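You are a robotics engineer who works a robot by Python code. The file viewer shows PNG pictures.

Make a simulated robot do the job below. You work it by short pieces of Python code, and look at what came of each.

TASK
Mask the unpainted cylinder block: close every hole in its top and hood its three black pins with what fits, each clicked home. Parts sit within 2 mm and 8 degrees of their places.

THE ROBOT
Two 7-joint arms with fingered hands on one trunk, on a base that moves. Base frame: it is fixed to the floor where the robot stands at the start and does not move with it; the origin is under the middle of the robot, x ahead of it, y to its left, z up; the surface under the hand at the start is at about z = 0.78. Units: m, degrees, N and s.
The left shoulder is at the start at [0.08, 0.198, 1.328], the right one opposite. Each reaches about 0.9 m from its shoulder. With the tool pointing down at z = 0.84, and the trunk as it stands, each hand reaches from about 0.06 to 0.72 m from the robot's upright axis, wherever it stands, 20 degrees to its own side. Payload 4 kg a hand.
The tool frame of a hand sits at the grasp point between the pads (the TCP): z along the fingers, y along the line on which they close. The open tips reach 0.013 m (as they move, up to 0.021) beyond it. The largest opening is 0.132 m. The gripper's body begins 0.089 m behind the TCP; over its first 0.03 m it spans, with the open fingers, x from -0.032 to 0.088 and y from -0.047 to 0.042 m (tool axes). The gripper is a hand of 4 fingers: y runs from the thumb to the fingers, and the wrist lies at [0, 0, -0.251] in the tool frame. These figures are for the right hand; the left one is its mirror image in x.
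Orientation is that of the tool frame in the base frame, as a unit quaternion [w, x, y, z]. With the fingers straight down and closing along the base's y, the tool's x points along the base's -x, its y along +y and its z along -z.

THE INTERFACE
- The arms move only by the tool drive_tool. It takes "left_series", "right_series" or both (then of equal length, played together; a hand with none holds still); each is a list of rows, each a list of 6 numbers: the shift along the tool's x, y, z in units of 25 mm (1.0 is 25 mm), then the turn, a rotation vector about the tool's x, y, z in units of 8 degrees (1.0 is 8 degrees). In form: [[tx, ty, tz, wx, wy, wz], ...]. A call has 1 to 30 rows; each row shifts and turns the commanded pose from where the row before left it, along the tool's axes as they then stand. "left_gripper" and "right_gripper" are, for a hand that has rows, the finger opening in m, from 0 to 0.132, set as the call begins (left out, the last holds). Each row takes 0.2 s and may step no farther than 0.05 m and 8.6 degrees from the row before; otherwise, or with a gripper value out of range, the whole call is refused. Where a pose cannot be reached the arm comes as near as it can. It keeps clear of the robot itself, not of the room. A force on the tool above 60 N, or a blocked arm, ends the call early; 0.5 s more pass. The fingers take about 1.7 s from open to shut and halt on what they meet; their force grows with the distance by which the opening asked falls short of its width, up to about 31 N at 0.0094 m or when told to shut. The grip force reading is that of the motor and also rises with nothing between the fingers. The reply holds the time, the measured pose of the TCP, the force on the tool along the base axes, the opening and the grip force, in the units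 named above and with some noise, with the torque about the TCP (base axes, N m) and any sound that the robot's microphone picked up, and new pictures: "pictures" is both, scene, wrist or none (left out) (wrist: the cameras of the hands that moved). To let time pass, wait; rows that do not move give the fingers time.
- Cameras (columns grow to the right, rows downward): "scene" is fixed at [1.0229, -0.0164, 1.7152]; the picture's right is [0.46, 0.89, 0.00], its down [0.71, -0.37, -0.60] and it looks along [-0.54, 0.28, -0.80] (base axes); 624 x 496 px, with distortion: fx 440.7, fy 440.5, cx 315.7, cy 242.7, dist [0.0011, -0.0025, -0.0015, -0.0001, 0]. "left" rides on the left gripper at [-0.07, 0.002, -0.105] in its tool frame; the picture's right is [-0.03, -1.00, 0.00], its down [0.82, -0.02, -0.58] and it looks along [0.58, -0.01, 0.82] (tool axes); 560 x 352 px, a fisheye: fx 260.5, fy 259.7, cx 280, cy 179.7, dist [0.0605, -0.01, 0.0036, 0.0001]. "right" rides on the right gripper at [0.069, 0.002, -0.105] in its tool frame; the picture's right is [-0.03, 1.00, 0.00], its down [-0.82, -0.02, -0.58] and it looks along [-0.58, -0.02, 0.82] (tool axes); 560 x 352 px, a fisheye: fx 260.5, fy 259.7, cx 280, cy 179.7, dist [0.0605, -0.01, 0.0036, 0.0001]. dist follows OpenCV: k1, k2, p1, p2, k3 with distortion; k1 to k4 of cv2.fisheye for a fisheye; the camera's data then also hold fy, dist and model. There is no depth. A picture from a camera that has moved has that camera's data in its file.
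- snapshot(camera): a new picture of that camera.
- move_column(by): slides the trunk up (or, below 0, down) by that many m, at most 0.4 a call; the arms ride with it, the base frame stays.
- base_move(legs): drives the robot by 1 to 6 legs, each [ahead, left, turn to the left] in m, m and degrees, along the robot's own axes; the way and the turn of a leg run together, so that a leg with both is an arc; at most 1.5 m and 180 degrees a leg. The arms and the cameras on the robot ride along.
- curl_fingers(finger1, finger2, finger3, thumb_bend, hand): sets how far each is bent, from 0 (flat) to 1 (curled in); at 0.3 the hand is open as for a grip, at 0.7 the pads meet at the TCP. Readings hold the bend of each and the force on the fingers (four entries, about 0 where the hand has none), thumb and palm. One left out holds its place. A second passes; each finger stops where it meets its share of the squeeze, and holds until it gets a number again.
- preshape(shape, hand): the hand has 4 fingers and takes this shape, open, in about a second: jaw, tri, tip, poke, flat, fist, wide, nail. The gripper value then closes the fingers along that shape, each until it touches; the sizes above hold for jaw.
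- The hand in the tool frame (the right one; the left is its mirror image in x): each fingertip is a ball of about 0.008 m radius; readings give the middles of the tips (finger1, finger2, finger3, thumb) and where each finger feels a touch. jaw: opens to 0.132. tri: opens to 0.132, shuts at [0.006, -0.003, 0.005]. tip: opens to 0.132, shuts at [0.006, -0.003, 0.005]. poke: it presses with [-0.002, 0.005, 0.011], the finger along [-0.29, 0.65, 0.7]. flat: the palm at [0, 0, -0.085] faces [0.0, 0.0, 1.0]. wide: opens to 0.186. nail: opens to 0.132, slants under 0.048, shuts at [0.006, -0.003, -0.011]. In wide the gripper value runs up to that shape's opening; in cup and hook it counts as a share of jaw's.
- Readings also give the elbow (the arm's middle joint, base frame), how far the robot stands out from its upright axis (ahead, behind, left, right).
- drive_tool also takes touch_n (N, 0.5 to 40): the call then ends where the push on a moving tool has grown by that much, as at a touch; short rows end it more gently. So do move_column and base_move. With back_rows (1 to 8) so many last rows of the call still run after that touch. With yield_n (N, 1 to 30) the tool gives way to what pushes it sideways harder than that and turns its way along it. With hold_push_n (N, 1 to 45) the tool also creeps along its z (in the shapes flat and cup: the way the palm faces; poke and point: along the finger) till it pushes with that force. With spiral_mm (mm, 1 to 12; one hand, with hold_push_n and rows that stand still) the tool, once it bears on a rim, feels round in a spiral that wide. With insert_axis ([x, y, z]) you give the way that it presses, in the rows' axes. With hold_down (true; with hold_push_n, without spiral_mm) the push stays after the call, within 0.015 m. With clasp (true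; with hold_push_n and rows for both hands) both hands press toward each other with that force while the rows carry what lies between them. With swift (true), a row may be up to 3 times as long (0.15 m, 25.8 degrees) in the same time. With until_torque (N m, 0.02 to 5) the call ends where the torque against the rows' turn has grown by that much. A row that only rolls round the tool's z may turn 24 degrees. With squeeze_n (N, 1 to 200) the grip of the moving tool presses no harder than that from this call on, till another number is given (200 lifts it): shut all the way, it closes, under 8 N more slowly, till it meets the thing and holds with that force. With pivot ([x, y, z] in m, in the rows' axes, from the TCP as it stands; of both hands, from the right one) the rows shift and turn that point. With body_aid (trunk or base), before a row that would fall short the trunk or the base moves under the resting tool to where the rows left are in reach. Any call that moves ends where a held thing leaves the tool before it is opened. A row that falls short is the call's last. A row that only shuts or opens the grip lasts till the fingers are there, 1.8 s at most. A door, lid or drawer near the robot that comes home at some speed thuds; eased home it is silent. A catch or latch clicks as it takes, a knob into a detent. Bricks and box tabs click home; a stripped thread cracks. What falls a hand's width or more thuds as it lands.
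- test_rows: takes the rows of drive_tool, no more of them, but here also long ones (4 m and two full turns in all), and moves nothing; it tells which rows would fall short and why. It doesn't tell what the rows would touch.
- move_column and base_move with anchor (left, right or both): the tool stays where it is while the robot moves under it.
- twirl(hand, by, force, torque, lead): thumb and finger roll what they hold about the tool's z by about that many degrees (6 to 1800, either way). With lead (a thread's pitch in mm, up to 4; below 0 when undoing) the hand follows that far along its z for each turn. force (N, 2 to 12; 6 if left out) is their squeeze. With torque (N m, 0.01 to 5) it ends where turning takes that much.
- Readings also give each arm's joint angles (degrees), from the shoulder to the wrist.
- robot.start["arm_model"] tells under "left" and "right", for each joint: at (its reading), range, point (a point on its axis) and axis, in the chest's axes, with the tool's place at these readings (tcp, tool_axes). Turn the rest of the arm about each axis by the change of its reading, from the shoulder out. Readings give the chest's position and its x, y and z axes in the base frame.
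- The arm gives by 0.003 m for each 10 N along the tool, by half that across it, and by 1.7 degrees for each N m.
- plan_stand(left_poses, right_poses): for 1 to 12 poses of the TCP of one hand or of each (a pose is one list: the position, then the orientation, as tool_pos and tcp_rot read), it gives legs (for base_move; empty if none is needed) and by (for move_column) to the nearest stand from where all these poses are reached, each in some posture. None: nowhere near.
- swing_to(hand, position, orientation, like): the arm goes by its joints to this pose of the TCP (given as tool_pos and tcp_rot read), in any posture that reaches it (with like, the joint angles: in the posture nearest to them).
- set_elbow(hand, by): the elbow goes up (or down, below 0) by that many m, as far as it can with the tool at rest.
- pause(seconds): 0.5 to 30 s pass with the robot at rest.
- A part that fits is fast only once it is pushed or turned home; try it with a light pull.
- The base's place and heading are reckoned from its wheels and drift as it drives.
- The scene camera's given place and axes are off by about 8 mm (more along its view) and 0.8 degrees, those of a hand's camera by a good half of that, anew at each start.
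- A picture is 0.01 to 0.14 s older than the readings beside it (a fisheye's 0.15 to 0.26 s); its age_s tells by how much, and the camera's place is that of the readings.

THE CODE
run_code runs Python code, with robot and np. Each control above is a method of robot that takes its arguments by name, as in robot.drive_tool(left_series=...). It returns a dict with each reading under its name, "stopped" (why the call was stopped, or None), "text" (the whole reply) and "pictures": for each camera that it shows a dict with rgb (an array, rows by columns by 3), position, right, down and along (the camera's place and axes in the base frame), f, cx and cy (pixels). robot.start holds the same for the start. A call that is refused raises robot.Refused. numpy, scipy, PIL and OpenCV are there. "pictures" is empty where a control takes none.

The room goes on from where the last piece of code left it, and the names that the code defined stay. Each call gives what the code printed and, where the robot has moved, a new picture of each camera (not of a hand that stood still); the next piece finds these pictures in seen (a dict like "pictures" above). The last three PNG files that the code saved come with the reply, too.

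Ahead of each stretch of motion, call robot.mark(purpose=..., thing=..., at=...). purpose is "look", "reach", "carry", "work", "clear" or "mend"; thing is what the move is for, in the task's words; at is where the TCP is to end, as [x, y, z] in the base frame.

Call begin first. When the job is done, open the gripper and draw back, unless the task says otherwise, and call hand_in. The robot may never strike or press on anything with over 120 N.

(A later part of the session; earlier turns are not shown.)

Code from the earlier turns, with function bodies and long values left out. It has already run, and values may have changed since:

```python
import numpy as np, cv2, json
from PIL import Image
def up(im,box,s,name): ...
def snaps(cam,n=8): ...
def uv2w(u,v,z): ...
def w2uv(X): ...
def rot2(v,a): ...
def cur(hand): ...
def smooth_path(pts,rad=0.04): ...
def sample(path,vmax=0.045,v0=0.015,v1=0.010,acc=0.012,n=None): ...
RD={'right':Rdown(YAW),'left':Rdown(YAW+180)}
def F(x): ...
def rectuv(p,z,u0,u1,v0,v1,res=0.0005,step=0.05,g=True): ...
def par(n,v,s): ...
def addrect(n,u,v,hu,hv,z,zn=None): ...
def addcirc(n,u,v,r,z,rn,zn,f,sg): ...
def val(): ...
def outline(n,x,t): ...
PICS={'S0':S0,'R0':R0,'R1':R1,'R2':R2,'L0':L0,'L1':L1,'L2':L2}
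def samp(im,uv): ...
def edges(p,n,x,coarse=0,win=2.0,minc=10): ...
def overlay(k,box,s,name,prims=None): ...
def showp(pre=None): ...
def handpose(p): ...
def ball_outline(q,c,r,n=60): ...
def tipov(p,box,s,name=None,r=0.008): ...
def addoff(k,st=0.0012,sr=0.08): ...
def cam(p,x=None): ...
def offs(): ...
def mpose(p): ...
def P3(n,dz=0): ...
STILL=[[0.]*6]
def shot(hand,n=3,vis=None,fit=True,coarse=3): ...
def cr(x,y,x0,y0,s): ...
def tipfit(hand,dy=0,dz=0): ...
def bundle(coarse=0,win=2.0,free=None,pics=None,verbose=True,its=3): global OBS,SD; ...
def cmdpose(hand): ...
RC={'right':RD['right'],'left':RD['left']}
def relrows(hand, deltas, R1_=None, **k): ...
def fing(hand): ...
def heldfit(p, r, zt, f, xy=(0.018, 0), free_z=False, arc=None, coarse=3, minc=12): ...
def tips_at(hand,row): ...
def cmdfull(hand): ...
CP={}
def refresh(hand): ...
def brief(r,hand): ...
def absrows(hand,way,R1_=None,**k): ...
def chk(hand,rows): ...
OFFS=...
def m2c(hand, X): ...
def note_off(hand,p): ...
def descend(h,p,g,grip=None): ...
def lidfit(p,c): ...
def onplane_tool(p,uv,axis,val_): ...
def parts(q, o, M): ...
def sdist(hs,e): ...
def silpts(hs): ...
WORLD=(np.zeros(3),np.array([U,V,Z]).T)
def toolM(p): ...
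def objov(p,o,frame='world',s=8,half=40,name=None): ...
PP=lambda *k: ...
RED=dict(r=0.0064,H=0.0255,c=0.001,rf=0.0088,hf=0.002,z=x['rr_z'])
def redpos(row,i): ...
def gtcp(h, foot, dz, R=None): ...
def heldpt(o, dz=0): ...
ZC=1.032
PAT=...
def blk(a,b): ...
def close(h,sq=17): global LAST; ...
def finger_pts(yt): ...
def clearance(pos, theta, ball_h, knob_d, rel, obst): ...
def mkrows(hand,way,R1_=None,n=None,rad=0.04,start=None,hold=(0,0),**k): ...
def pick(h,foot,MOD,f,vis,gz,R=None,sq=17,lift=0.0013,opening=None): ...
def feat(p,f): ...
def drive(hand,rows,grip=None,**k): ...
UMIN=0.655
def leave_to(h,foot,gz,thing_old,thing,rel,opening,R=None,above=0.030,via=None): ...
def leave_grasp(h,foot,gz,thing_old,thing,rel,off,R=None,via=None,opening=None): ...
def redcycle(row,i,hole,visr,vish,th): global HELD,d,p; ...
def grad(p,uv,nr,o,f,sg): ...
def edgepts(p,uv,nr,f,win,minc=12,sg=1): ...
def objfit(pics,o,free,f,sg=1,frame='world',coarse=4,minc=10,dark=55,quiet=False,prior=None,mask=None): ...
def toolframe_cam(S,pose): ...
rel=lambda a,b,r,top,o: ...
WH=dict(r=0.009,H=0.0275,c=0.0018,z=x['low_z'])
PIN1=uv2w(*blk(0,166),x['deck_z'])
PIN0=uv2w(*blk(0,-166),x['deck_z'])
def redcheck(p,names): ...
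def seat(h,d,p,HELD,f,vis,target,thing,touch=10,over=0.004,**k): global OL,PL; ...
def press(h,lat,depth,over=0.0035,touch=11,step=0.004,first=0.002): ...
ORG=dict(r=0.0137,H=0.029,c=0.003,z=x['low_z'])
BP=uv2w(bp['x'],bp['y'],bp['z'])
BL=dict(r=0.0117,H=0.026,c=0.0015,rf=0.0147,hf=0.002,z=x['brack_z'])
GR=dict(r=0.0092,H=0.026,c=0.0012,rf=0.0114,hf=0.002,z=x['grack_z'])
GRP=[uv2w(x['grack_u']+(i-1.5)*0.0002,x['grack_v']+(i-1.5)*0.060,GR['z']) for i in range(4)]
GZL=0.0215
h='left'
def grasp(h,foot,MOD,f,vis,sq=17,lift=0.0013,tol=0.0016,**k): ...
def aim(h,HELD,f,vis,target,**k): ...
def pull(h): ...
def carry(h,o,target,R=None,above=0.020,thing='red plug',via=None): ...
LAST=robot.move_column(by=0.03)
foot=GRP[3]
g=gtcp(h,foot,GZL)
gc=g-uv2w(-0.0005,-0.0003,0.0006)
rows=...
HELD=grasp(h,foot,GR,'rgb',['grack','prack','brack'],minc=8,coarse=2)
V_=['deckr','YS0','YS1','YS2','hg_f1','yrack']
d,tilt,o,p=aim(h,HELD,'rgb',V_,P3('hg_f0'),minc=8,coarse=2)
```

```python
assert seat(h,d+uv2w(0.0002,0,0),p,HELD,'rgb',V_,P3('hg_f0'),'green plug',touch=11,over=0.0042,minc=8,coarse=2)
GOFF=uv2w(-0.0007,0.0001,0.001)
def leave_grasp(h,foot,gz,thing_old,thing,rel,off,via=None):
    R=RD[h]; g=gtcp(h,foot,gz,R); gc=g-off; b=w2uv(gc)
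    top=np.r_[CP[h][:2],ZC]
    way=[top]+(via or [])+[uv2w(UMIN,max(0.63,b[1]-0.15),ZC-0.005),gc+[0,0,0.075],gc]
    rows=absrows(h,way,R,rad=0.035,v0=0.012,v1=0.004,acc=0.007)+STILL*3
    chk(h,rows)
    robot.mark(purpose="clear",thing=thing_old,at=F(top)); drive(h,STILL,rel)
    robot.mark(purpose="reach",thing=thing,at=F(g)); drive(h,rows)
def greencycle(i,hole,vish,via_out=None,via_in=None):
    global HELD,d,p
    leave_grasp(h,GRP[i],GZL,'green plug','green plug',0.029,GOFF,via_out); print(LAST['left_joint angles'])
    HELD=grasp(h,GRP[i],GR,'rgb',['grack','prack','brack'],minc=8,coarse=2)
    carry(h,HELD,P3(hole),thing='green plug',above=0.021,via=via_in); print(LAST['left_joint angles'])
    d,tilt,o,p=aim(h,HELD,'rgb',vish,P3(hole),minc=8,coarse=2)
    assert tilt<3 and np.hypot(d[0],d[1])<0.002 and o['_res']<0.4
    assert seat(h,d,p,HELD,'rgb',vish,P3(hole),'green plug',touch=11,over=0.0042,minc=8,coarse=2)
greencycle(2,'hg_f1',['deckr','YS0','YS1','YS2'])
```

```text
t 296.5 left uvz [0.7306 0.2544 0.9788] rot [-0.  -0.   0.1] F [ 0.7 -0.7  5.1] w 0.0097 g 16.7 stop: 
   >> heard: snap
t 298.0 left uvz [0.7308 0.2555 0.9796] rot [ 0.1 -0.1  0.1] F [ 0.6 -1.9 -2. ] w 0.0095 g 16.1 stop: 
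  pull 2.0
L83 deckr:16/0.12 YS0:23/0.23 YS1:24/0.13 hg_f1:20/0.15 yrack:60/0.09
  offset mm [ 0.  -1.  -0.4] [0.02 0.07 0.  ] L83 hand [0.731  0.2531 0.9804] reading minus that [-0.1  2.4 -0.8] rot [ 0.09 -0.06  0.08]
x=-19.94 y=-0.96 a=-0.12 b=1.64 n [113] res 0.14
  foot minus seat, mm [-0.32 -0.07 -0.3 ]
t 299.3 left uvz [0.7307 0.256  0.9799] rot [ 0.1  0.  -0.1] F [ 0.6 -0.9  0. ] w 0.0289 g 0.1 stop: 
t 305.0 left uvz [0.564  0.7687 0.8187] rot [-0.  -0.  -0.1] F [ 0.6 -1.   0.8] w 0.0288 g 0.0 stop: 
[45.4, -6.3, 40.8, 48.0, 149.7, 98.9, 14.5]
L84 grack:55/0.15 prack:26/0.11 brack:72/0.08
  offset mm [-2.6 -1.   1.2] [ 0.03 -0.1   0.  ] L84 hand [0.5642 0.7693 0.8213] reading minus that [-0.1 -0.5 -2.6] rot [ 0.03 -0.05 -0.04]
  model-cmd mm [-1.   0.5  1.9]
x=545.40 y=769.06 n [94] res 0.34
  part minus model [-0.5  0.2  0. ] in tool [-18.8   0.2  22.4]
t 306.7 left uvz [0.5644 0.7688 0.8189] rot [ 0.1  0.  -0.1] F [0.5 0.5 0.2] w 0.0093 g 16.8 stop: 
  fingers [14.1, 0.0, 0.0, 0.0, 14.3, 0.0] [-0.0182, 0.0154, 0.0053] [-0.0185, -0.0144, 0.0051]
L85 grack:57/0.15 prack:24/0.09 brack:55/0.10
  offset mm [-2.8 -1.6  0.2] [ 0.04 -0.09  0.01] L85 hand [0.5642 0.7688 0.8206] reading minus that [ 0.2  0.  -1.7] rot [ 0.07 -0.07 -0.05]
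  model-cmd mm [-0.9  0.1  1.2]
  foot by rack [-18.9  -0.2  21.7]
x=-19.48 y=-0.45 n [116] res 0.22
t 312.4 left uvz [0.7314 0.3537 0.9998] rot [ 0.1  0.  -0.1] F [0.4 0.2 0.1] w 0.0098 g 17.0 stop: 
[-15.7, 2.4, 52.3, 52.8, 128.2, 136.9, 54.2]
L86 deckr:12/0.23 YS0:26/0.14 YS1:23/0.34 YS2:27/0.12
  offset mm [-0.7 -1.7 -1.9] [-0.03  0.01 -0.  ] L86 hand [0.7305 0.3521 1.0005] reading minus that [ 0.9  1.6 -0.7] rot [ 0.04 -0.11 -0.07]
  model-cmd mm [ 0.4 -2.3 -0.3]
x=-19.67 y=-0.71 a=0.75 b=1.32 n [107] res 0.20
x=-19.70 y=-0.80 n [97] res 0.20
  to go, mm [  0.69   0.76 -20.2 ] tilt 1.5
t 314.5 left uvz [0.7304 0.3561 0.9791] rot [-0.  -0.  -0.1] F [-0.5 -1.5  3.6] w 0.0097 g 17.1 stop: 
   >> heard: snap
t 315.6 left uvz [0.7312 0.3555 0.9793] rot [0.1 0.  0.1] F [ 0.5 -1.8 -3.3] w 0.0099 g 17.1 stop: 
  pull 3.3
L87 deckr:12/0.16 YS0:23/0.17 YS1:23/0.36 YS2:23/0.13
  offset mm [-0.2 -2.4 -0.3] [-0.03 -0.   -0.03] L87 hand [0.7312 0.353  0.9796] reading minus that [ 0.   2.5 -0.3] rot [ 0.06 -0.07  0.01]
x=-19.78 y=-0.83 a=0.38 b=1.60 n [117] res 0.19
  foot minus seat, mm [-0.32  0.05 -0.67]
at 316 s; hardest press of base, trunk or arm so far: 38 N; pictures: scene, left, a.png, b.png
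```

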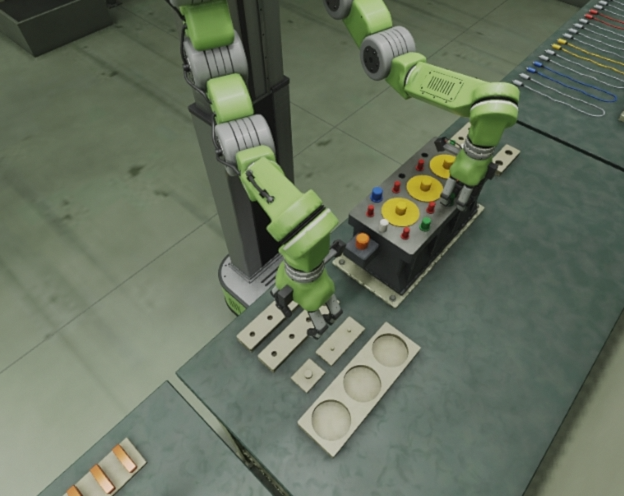

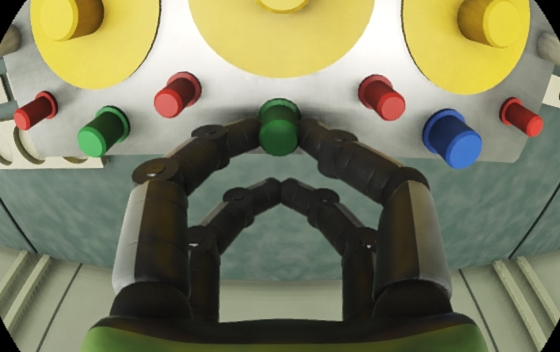

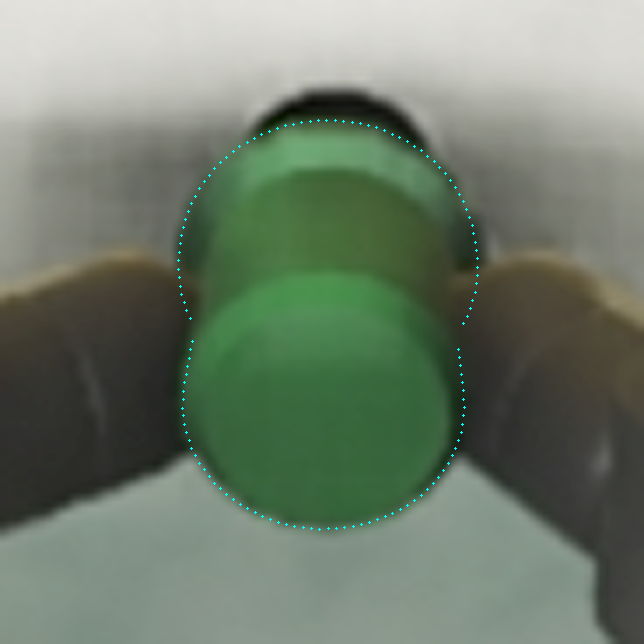

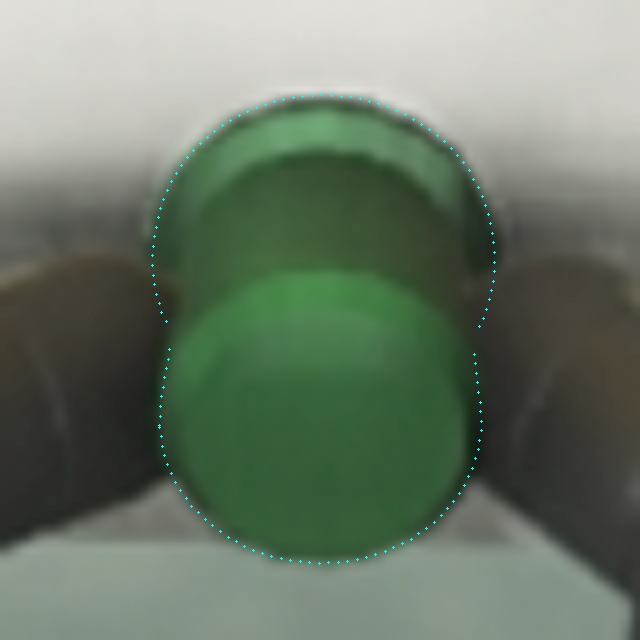

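```python
GOFF=uv2w(-0.0009,0.0001,0.0012)
greencycle(1,'hg_n1',['deckr','YS0','YS1','YS2','hg_n2'],via_in=[uv2w(0.645,0.45,ZC+0.004)])
```

```text
t 316.9 left uvz [0.7307 0.3558 0.9803] rot [ 0.1  0.  -0.1] F [ 1.  -0.2 -1.1] w 0.0286 g 0.0 stop: 
t 321.9 left uvz [0.5654 0.7093 0.8194] rot [-0.  -0.  -0.1] F [-0.   0.2  0.6] w 0.029 g 0.1 stop: 
[38.6, -15.1, 42.0, 57.5, 148.6, 101.4, 20.2]
L88 grack:61/0.12 prack:28/0.09 brack:40/0.12
  offset mm [-2.1 -0.3 -1.2] [ 0.01 -0.06 -0.05] L88 hand [0.5646 0.7089 0.8203] reading minus that [ 0.7  0.4 -0.9] rot [ 0.09 -0.12  0.02]
  model-cmd mm [-0.5  0.2  1.1]
x=545.30 y=708.57 n [89] res 0.30
  part minus model [-0.4 -0.3  0. ] in tool [-19.4   0.3  21.3]
t 323.6 left uvz [0.5653 0.7092 0.8193] rot [-0.  -0.  -0.1] F [ 0.3 -0.6  0. ] w 0.0106 g 8.3 stop: 
  fingers [7.5, 0.1, 0.0, 0.1, 7.6, 0.0] [-0.0183, 0.015, 0.005] [-0.0192, -0.0151, 0.0046]
L89 grack:61/0.10 prack:15/0.19 brack:32/0.08
  offset mm [-1.9 -0.8 -1.7] [-0.03 -0.03 -0.05] L89 hand [0.5648 0.7083 0.8196] reading minus that [ 0.6  1.  -0.3] rot [ 0.04 -0.09  0.01]
  model-cmd mm [-0.4 -0.4  0.4]
  foot by rack [-19.5  -0.2  20.7]
x=-20.09 y=-0.32 n [112] res 0.18
t 328.9 left uvz [0.5991 0.353  0.9997] rot [ 0.1  0.  -0.1] F [-0.2  0.7  0.6] w 0.0097 g 17.1 stop: 
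[-21.7, -30.7, 68.7, 72.8, 123.3, 143.6, 55.2]
L90 deckr:43/0.29 YS0:31/0.25 YS1:16/0.08 YS2:27/0.20 hg_n2:20/0.15
  offset mm [-0.6 -2.6 -0.6] [ 0.02 -0.02  0.01] L90 hand [0.5998 0.3528 1.0017] reading minus that [-0.6  0.3 -2. ] rot [-0.06 -0.07 -0.06]
  model-cmd mm [ 0.7 -2.   1.4]
x=-20.42 y=-0.45 a=1.38 b=0.91 n [116] res 0.20
x=-20.40 y=-0.48 n [107] res 0.18
  to go, mm [ -0.07   0.19 -22.39] tilt 1.7
t 331.4 left uvz [0.5995 0.3533 0.9771] rot [-0.  -0.  -0.2] F [0.2 1.9 5.9] w 0.0106 g 17.1 stop: 
   >> heard: snap
t 332.5 left uvz [0.5996 0.3546 0.9773] rot [ 0.1  0.  -0.1] F [ 1.4 -0.4 -0.8] w 0.0101 g 17.5 stop: 
  pull 0.8
L91 deckr:40/0.27 YS0:22/0.16 YS1:23/0.09 YS2:25/0.20 hg_n2:20/0.04
  offset mm [ 0.4 -3.2 -0.1] [-0.04 -0.02 -0.05] L91 hand [0.5995 0.3528 0.9786] reading minus that [ 0.1  1.8 -1.3] rot [ 0.08 -0.1  -0.02]
x=-20.04 y=-0.22 a=0.69 b=3.00 n [113] res 0.22
  foot minus seat, mm [-0.43  0.03 -0.67]
Traceback (most recent call last):
  File "code91", line 3, in <module>
    greencycle(1,'hg_n1',['deckr','YS0','YS1','YS2','hg_n2'],via_in=[uv2w(0.645,0.45,ZC+0.004)])
    ~~~~~~~~~~^^^^^^^^^^^^^^^^^^^^^^^^^^^^^^^^^^^^^^^^^^^^^^^^^^^^^^^^^^^^^^^^^^^^^^^^^^^^^^^^^^
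  File "code90", line 19, in greencycle
    assert seat(h,d,p,HELD,'rgb',vish,P3(hole),'green plug',touch=11,over=0.0042,minc=8,coarse=2)
           ~~~~^^^^^^^^^^^^^^^^^^^^^^^^^^^^^^^^^^^^^^^^^^^^^^^^^^^^^^^^^^^^^^^^^^^^^^^^^^^^^^^^^^
AssertionError
at 333 s; hardest press of base, trunk or arm so far: 38 N; pictures: scene, left, a.png, b.png
```

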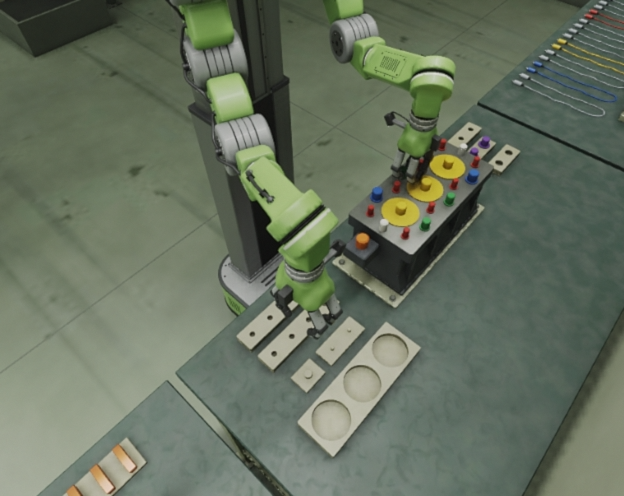

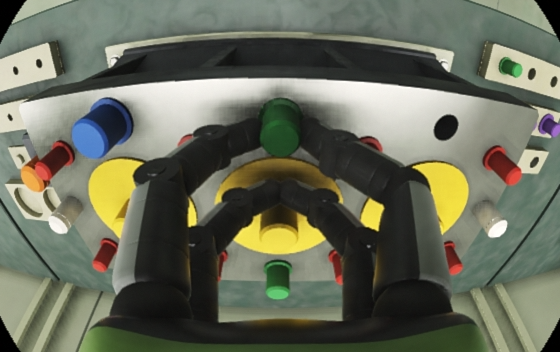

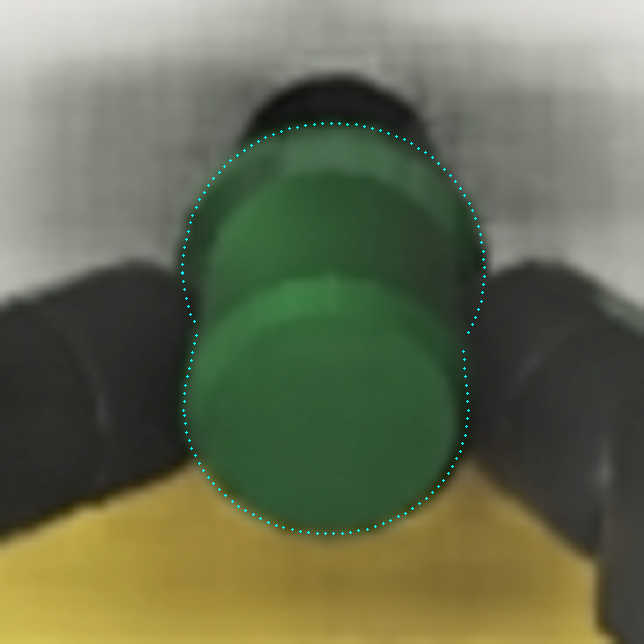

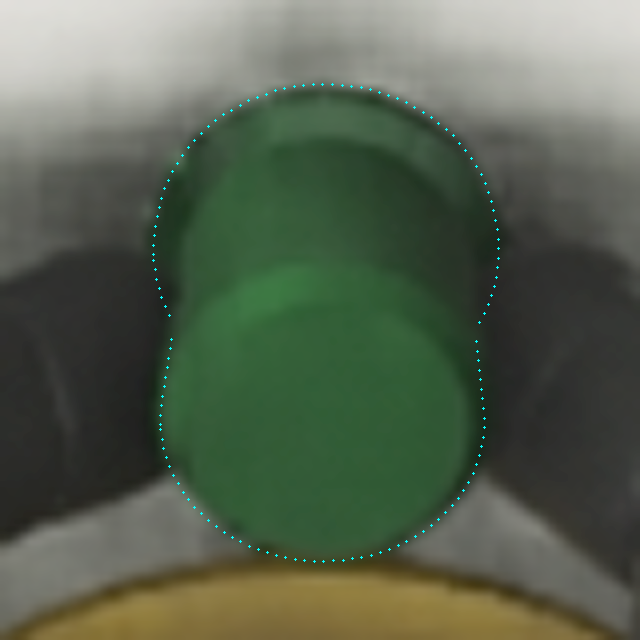

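```python
drive(h,absrows(h,[CP[h]+[0,0,0.0011]],n=1)+STILL*3)
assert LAST['left_ft_force'][2]<-1.5 and 'pop' not in LAST['text']
def pull(h):
    f=np.array(LAST[h+'_ft_force']); d=np.array([f[0]*0.00008,f[1]*0.00008,0.0027+0.00042*max(f[2],0)])
    r=drive(h,absrows(h,[CP[h]+d],n=2)+STILL*3); assert 'pop' not in r['text']; return -r[h+'_ft_force'][2]
GOFF=uv2w(-0.0004,0.0,0.001)
greencycle(0,'hg_n2',['deckr','YS0','YS1','YS2','grack','prack'],via_out=[uv2w(0.645,0.45,ZC)],via_in=[uv2w(0.63,0.52,ZC+0.003)])
```

```text
t 333.4 left uvz [0.5996 0.3545 0.9776] rot [ 0.1 -0.1 -0.1] F [ 1.6  0.3 -3.6] w 0.0101 g 16.7 stop: 
t 334.9 left uvz [0.5983 0.3542 0.9796] rot [ 0.1  0.  -0.1] F [-0.5 -0.1  0.8] w 0.0294 g 0.0 stop: 
t 339.2 left uvz [0.5645 0.6482 0.8192] rot [ 0.1  0.  -0.1] F [-0.2 -0.8  0.2] w 0.0296 g 0.1 stop: 
[30.4, -23.8, 46.1, 62.0, 148.6, 101.4, 28.4]
L92 grack:56/0.10 prack:30/0.09 brack:33/0.08
  offset mm [-2.3 -2.  -0.5] [-0.03 -0.02  0.01] L92 hand [0.564  0.647  0.8203] reading minus that [ 0.4  1.1 -1.1] rot [-0.06 -0.15 -0.07]
  model-cmd mm [-0.4 -1.8  0.8]
x=545.11 y=648.33 n [76] res 0.29
  part minus model [-0.4 -0.5  0. ] in tool [-19.   -1.3  21.3]
t 341.1 left uvz [0.5644 0.6484 0.8192] rot [ 0.1  0.  -0.1] F [-0.3  0.1 -0.3] w 0.0107 g 10.4 stop: 
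  fingers [8.1, 0.1, 0.0, 0.0, 8.1, 0.0] [-0.0178, 0.0141, 0.0048] [-0.0189, -0.0166, 0.0043]
L93 grack:60/0.10 prack:26/0.11 brack:21/0.07
  offset mm [-2.3 -2.  -0.3] [-0.01 -0.03  0.01] L93 hand [0.564  0.6471 0.8205] reading minus that [ 0.5  1.2 -1.3] rot [-0.04 -0.15 -0.08]
  model-cmd mm [-0.5 -1.7  1.1]
  foot by rack [-18.9  -1.2  21.5]
x=-19.49 y=0.94 n [115] res 0.15
t 345.6 left uvz [0.599  0.4529 1.    ] rot [ 0.1  0.  -0.1] F [-0.3  0.3 -0.3] w 0.0108 g 17.2 stop: 
[-5.1, -37.6, 71.7, 76.0, 124.4, 142.1, 39.7]
L94 deckr:36/0.19 YS0:38/0.11 YS1:30/0.11 YS2:17/0.17 grack:70/0.09 prack:69/0.13
  offset mm [-1.6 -3.4 -0.1] [ 0.04  0.03 -0.04] L94 hand [0.5997 0.4516 1.0009] reading minus that [-0.7  1.3 -0.9] rot [ 0.04 -0.03 -0.07]
  model-cmd mm [ 1.1 -2.1  0.6]
x=-19.79 y=0.86 a=-0.72 b=1.43 n [111] res 0.16
x=-19.99 y=0.78 n [112] res 0.28
  to go, mm [ -0.09   0.56 -20.77] tilt 1.6
t 348.1 left uvz [0.5992 0.454  0.9792] rot [ 0.1  0.  -0.1] F [0.1 0.2 5.1] w 0.011 g 16.6 stop: 
   >> heard: snap
t 349.6 left uvz [0.5992 0.453  0.9791] rot [ 0.2 -0.2 -0. ] F [ 3.  -1.2 -2.1] w 0.0102 g 17.5 stop: 
  pull 2.1
L95 deckr:32/0.22 YS0:32/0.12 YS1:23/0.13 YS2:25/0.14 grack:61/0.11 prack:66/0.11
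  offset mm [-0.8 -2.2 -0.3] [-0.    0.01 -0.09] L95 hand [0.5991 0.4521 0.9795] reading minus that [ 0.1  0.9 -0.4] rot [ 0.15 -0.15 -0.  ]
x=-19.35 y=0.78 a=0.23 b=2.40 n [111] res 0.20
  foot minus seat, mm [-0.36  0.11 -0.68]
at 350 s; hardest press of base, trunk or arm so far: 38 N; pictures: scene, left, a.png, b.png
```

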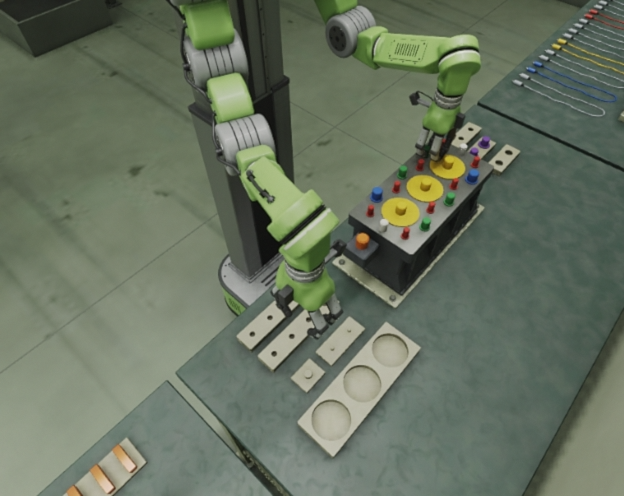

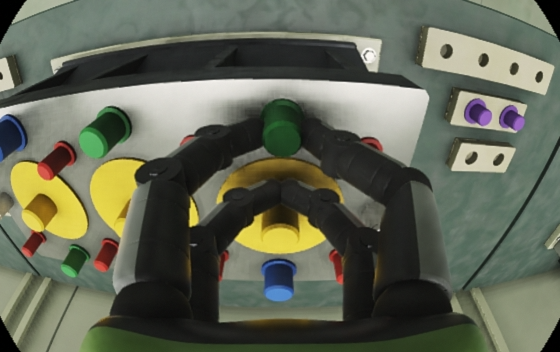

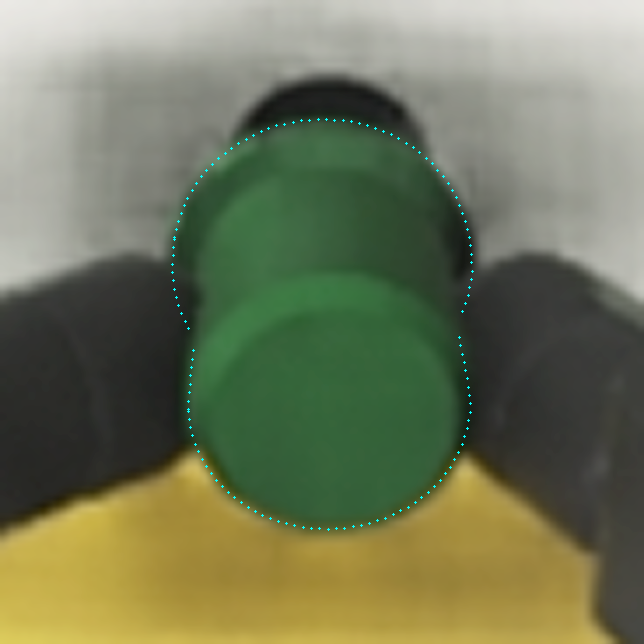

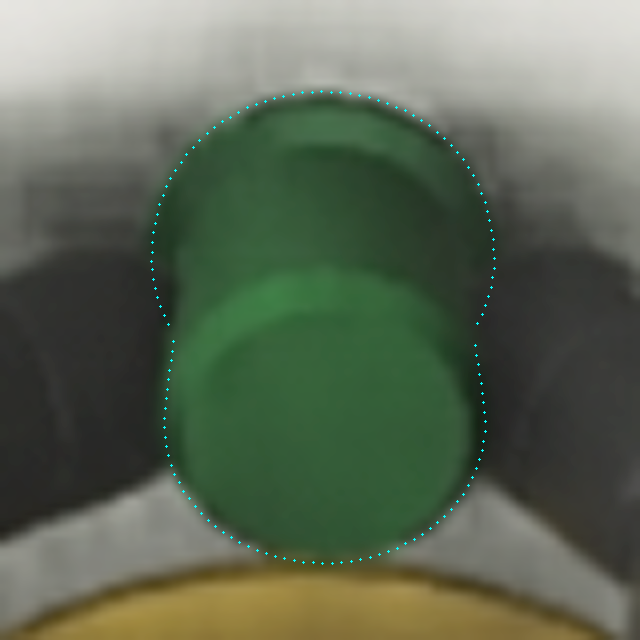

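```python
end=uv2w(0.66,0.80,1.04)
robot.mark(purpose="clear",thing="green plug",at=F(end))
drive(h,STILL,0.029)
rows=absrows(h,[np.r_[CP[h][:2],ZC+0.006],uv2w(0.65,0.56,1.04),end],rad=0.03,v0=0.012,v1=0.01,acc=0.009); chk(h,rows)
drive(h,rows[:3])
LAST=robot.drive_tool(left_series=rows[3:]+STILL*2,right_series=STILL*(len(rows)-1),left_gripper=0.1,right_gripper=0.1); brief(LAST,'left'); brief(LAST,'right'); print(LAST['text'].split('\n')[-1])
SF=snaps('scene',10); SF.update(cam='scene',old=False,key='SF')
up(SF['rgb'],(325,115,535,315),5,'a.png')
Image.fromarray(rectuv(cam(SF),0.975,0.53,0.76,0.08,0.57,0.0004,g=False)).save('b.png')
x=val(); dz=x['deck_z']
YL=dict(r=0.0118,H=0.0225,c=0.0015,rf=0.043,hf=0.0026)
items=[(n,RED if n[:2]=='hr' else GR if n[:2]=='hg' else BL if n[:2]=='hb' else YL,w2uv(P3(n))) for n in PAT]+[('pin0',WH,w2uv(PIN0)),('pin1',WH,w2uv(PIN1)),('boss',ORG,w2uv(BP))]
im=cv2.resize(SF['rgb'][125:275,335:505],None,fx=7,fy=7,interpolation=cv2.INTER_CUBIC); q=cam(SF)
for n,M,f_ in items:
    o0=dict(M,x=f_[0],y=f_[1],z=f_[2]); o_=objfit([SF],o0,['x','y'],'rgb',coarse=0,minc=6,dark=0,quiet=True)
    print(n,'%.1f %.1f mm'%((o_['x']-f_[0])*1000,(o_['y']-f_[1])*1000),o_['_n'],'%.2f'%o_['_res'],end=' | ')
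    for a in (silpts(parts(q,o0,WORLD))[0]-[335,125]+.5)*7-.5: cv2.circle(im,(int(round(a[0])),int(round(a[1]))),1,(0,255,255),-1)
Image.fromarray(im).save('c.png')
```

```text
t 351.4 left uvz [0.5988 0.4535 0.979 ] rot [ 0.1  0.1 -0. ] F [0.1 0.2 0.7] w 0.0296 g 0.0 stop: 
t 353.2 left uvz [0.6049 0.4673 1.0357] rot [ 0.1  0.1 -0. ] F [ 0.9  0.9 -0.2] w 0.0293 g 0.0 stop: 
t 356.2 left uvz [0.6601 0.8012 1.039 ] rot [-0.   0.1 -0. ] F [-0.6  0.3  0.4] w 0.0983 g 0.2 stop: 
t 356.2 right uvz [ 0.6809 -0.1004  1.0203] rot [ -0.1  -0.3 -89.9] F [-0.3  0.  -0.1] w 0.0986 g 0.2 stop: 
hardest press of base, trunk or arm so far: 38 N
B0 -0.6 0.5 mm [85] 0.09 | B1 -0.5 0.8 mm [84] 0.04 | B2 -0.3 1.0 mm [80] 0.05 | hb_n0 -0.1 0.1 mm [33] 0.10 | hb_f2 -0.9 0.5 mm [34] 0.11 | hg_n1 0.1 -0.8 mm [26] 0.12 | hg_n2 0.0 -1.0 mm [24] 0.11 | hg_f0 -0.2 0.1 mm [31] 0.22 | hg_f1 -0.2 -0.1 mm [28] 0.13 | hr_n0 -1.1 1.3 mm [26] 0.28 | hr_f0 -0.9 1.6 mm [27] 0.23 | hr_n1 -0.7 1.4 mm [27] 0.18 | hr_f1 -0.6 1.1 mm [27] 0.21 | hr_n2 -1.1 1.7 mm [24] 0.15 | hr_f2 -0.3 0.9 mm [28] 0.20 | hr_n3 -0.6 1.4 mm [26] 0.10 | hr_f3 -0.2 0.0 mm [26] 0.18 | pin0 0.2 0.4 mm [26] 0.10 | pin1 0.5 -0.8 mm [21] 0.18 | boss -1.1 1.2 mm [41] 0.13 |
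at 356 s; hardest press of base, trunk or arm so far: 38 N; pictures: scene, right, left, a.png, b.png, c.png
```

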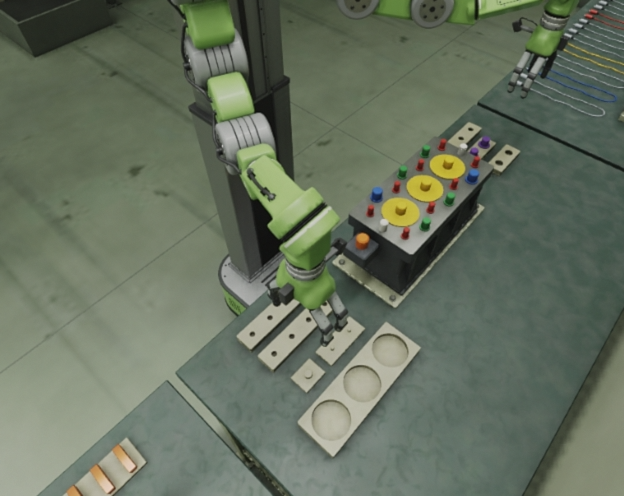

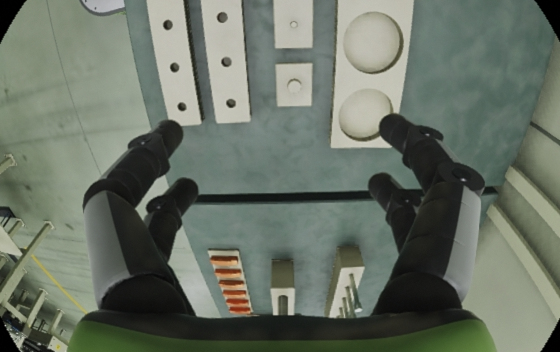

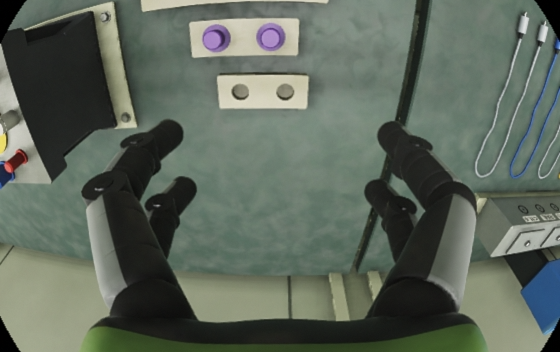

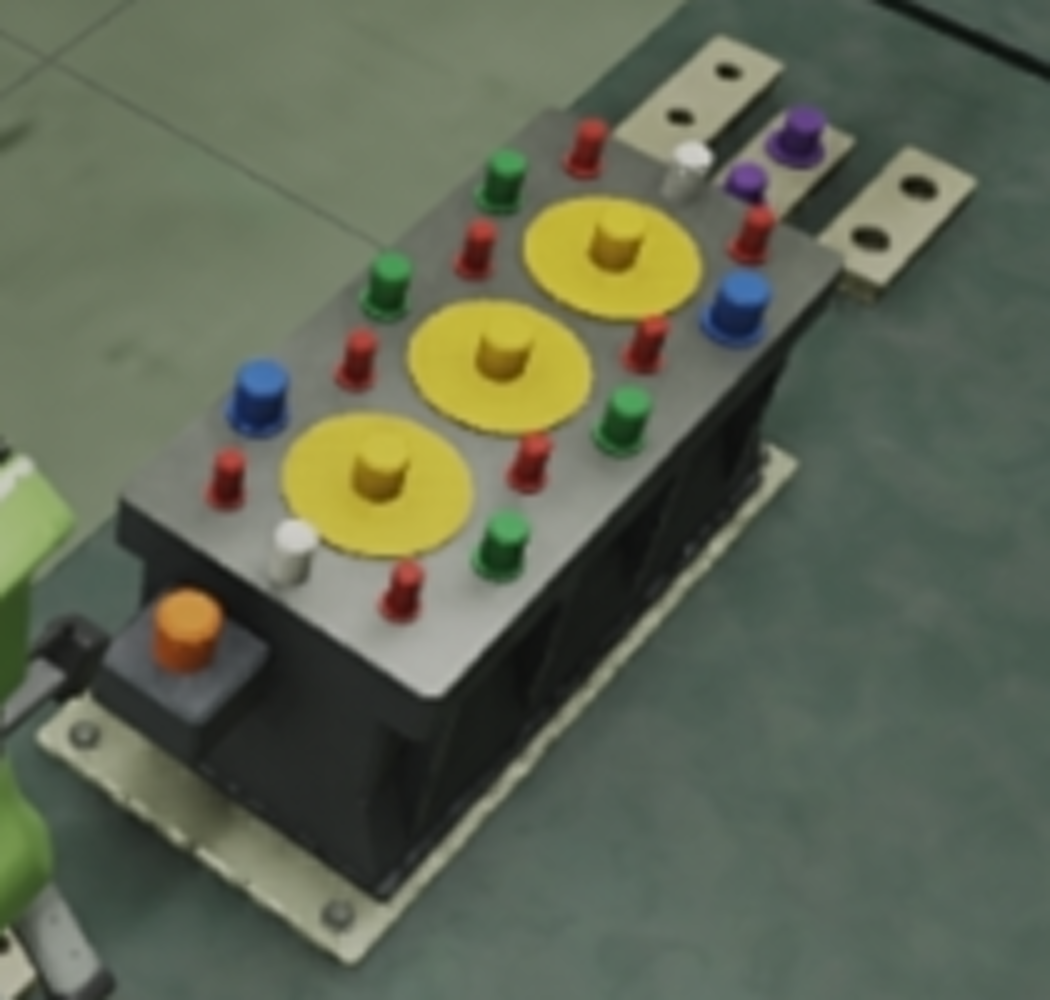

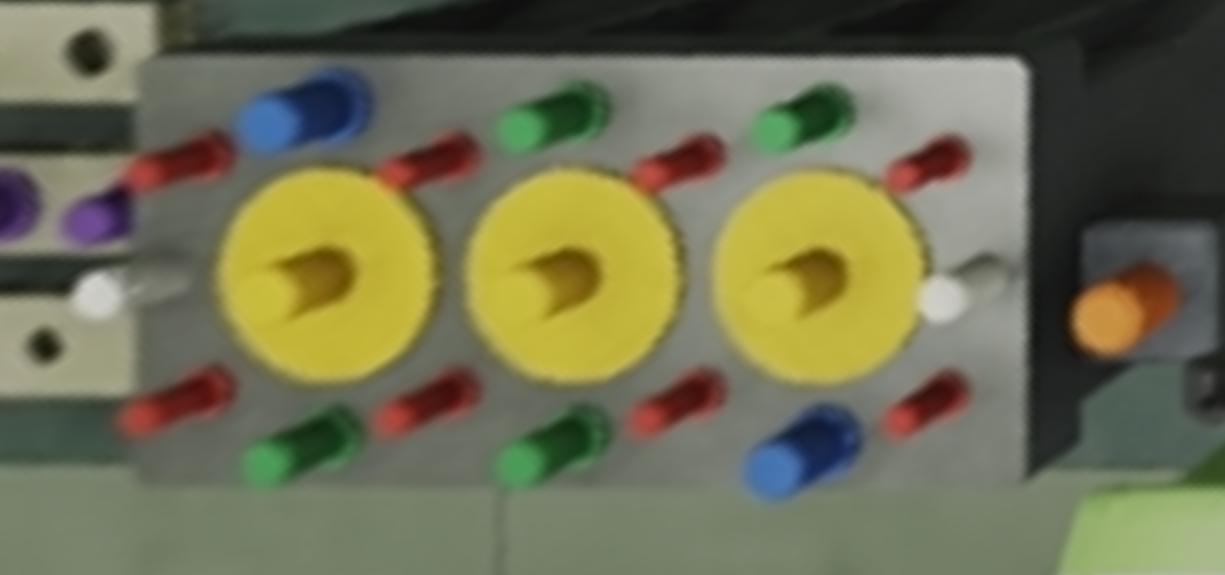

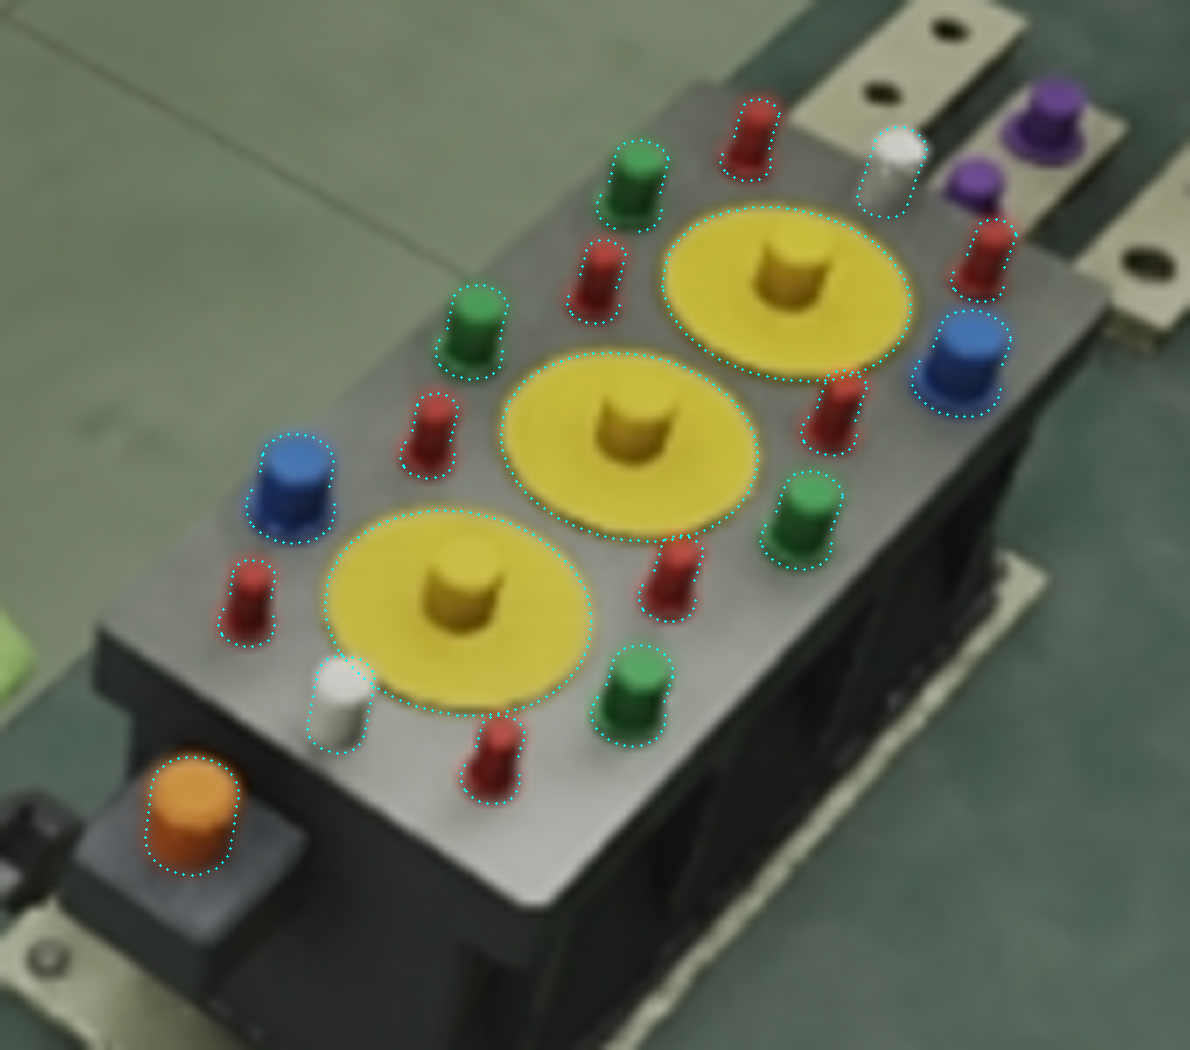

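```python
chkl={'hr_n0':['R61','R65'],'hr_n1':['L95','L94'],'hr_n2':['L77','L79','R49'],'hr_n3':['L91','R57','R58'],'hr_f0':['L82','L83'],'hr_f1':['L86','L87','L82'],'hr_f2':['L86','L87','L73'],'hr_f3':['L73','L74','L87'],
 'hb_n0':['L90','L91'],'hb_f2':['L86','L87','L95'],'hg_f0':['L86','L87'],'hg_f1':['L90','L91'],'hg_n1':['L94','L95'],'pin0':['L90','L91','R68','R69'],'pin1':['L90','L91','L79']}
for n,M,f_ in items:
    if n in chkl:
        o_=objfit(PP(*chkl[n]),dict(M,x=f_[0],y=f_[1],z=f_[2]),['z'],'rgb',coarse=0,minc=8,dark=40,quiet=True); print(n,'height %.1f mm'%((o_['z']-f_[2])*1000),'res %.2f'%o_['_res'])
```

```text
hb_n0 height 0.5 mm res 0.40
hb_f2 height -0.0 mm res 0.14
hg_n1 height -0.2 mm res 0.29
hg_f0 height -0.4 mm res 0.31
hg_f1 height -0.3 mm res 0.23
hr_n0 height 1.1 mm res 0.26
hr_f0 height 0.3 mm res 0.36
hr_n1 height 0.1 mm res 0.14
hr_f1 height 0.0 mm res 0.33
hr_n2 height 0.1 mm res 0.20
hr_f2 height 0.1 mm res 0.29
hr_n3 height 0.5 mm res 0.28
hr_f3 height 0.3 mm res 0.28
pin0 height -0.5 mm res 0.36
pin1 height -0.8 mm res 0.18
at 356 s; hardest press of base, trunk or arm so far: 38 N; pictures: none, as the robot has not moved
```

Request:
hand_in()

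```text
Handed in.
```

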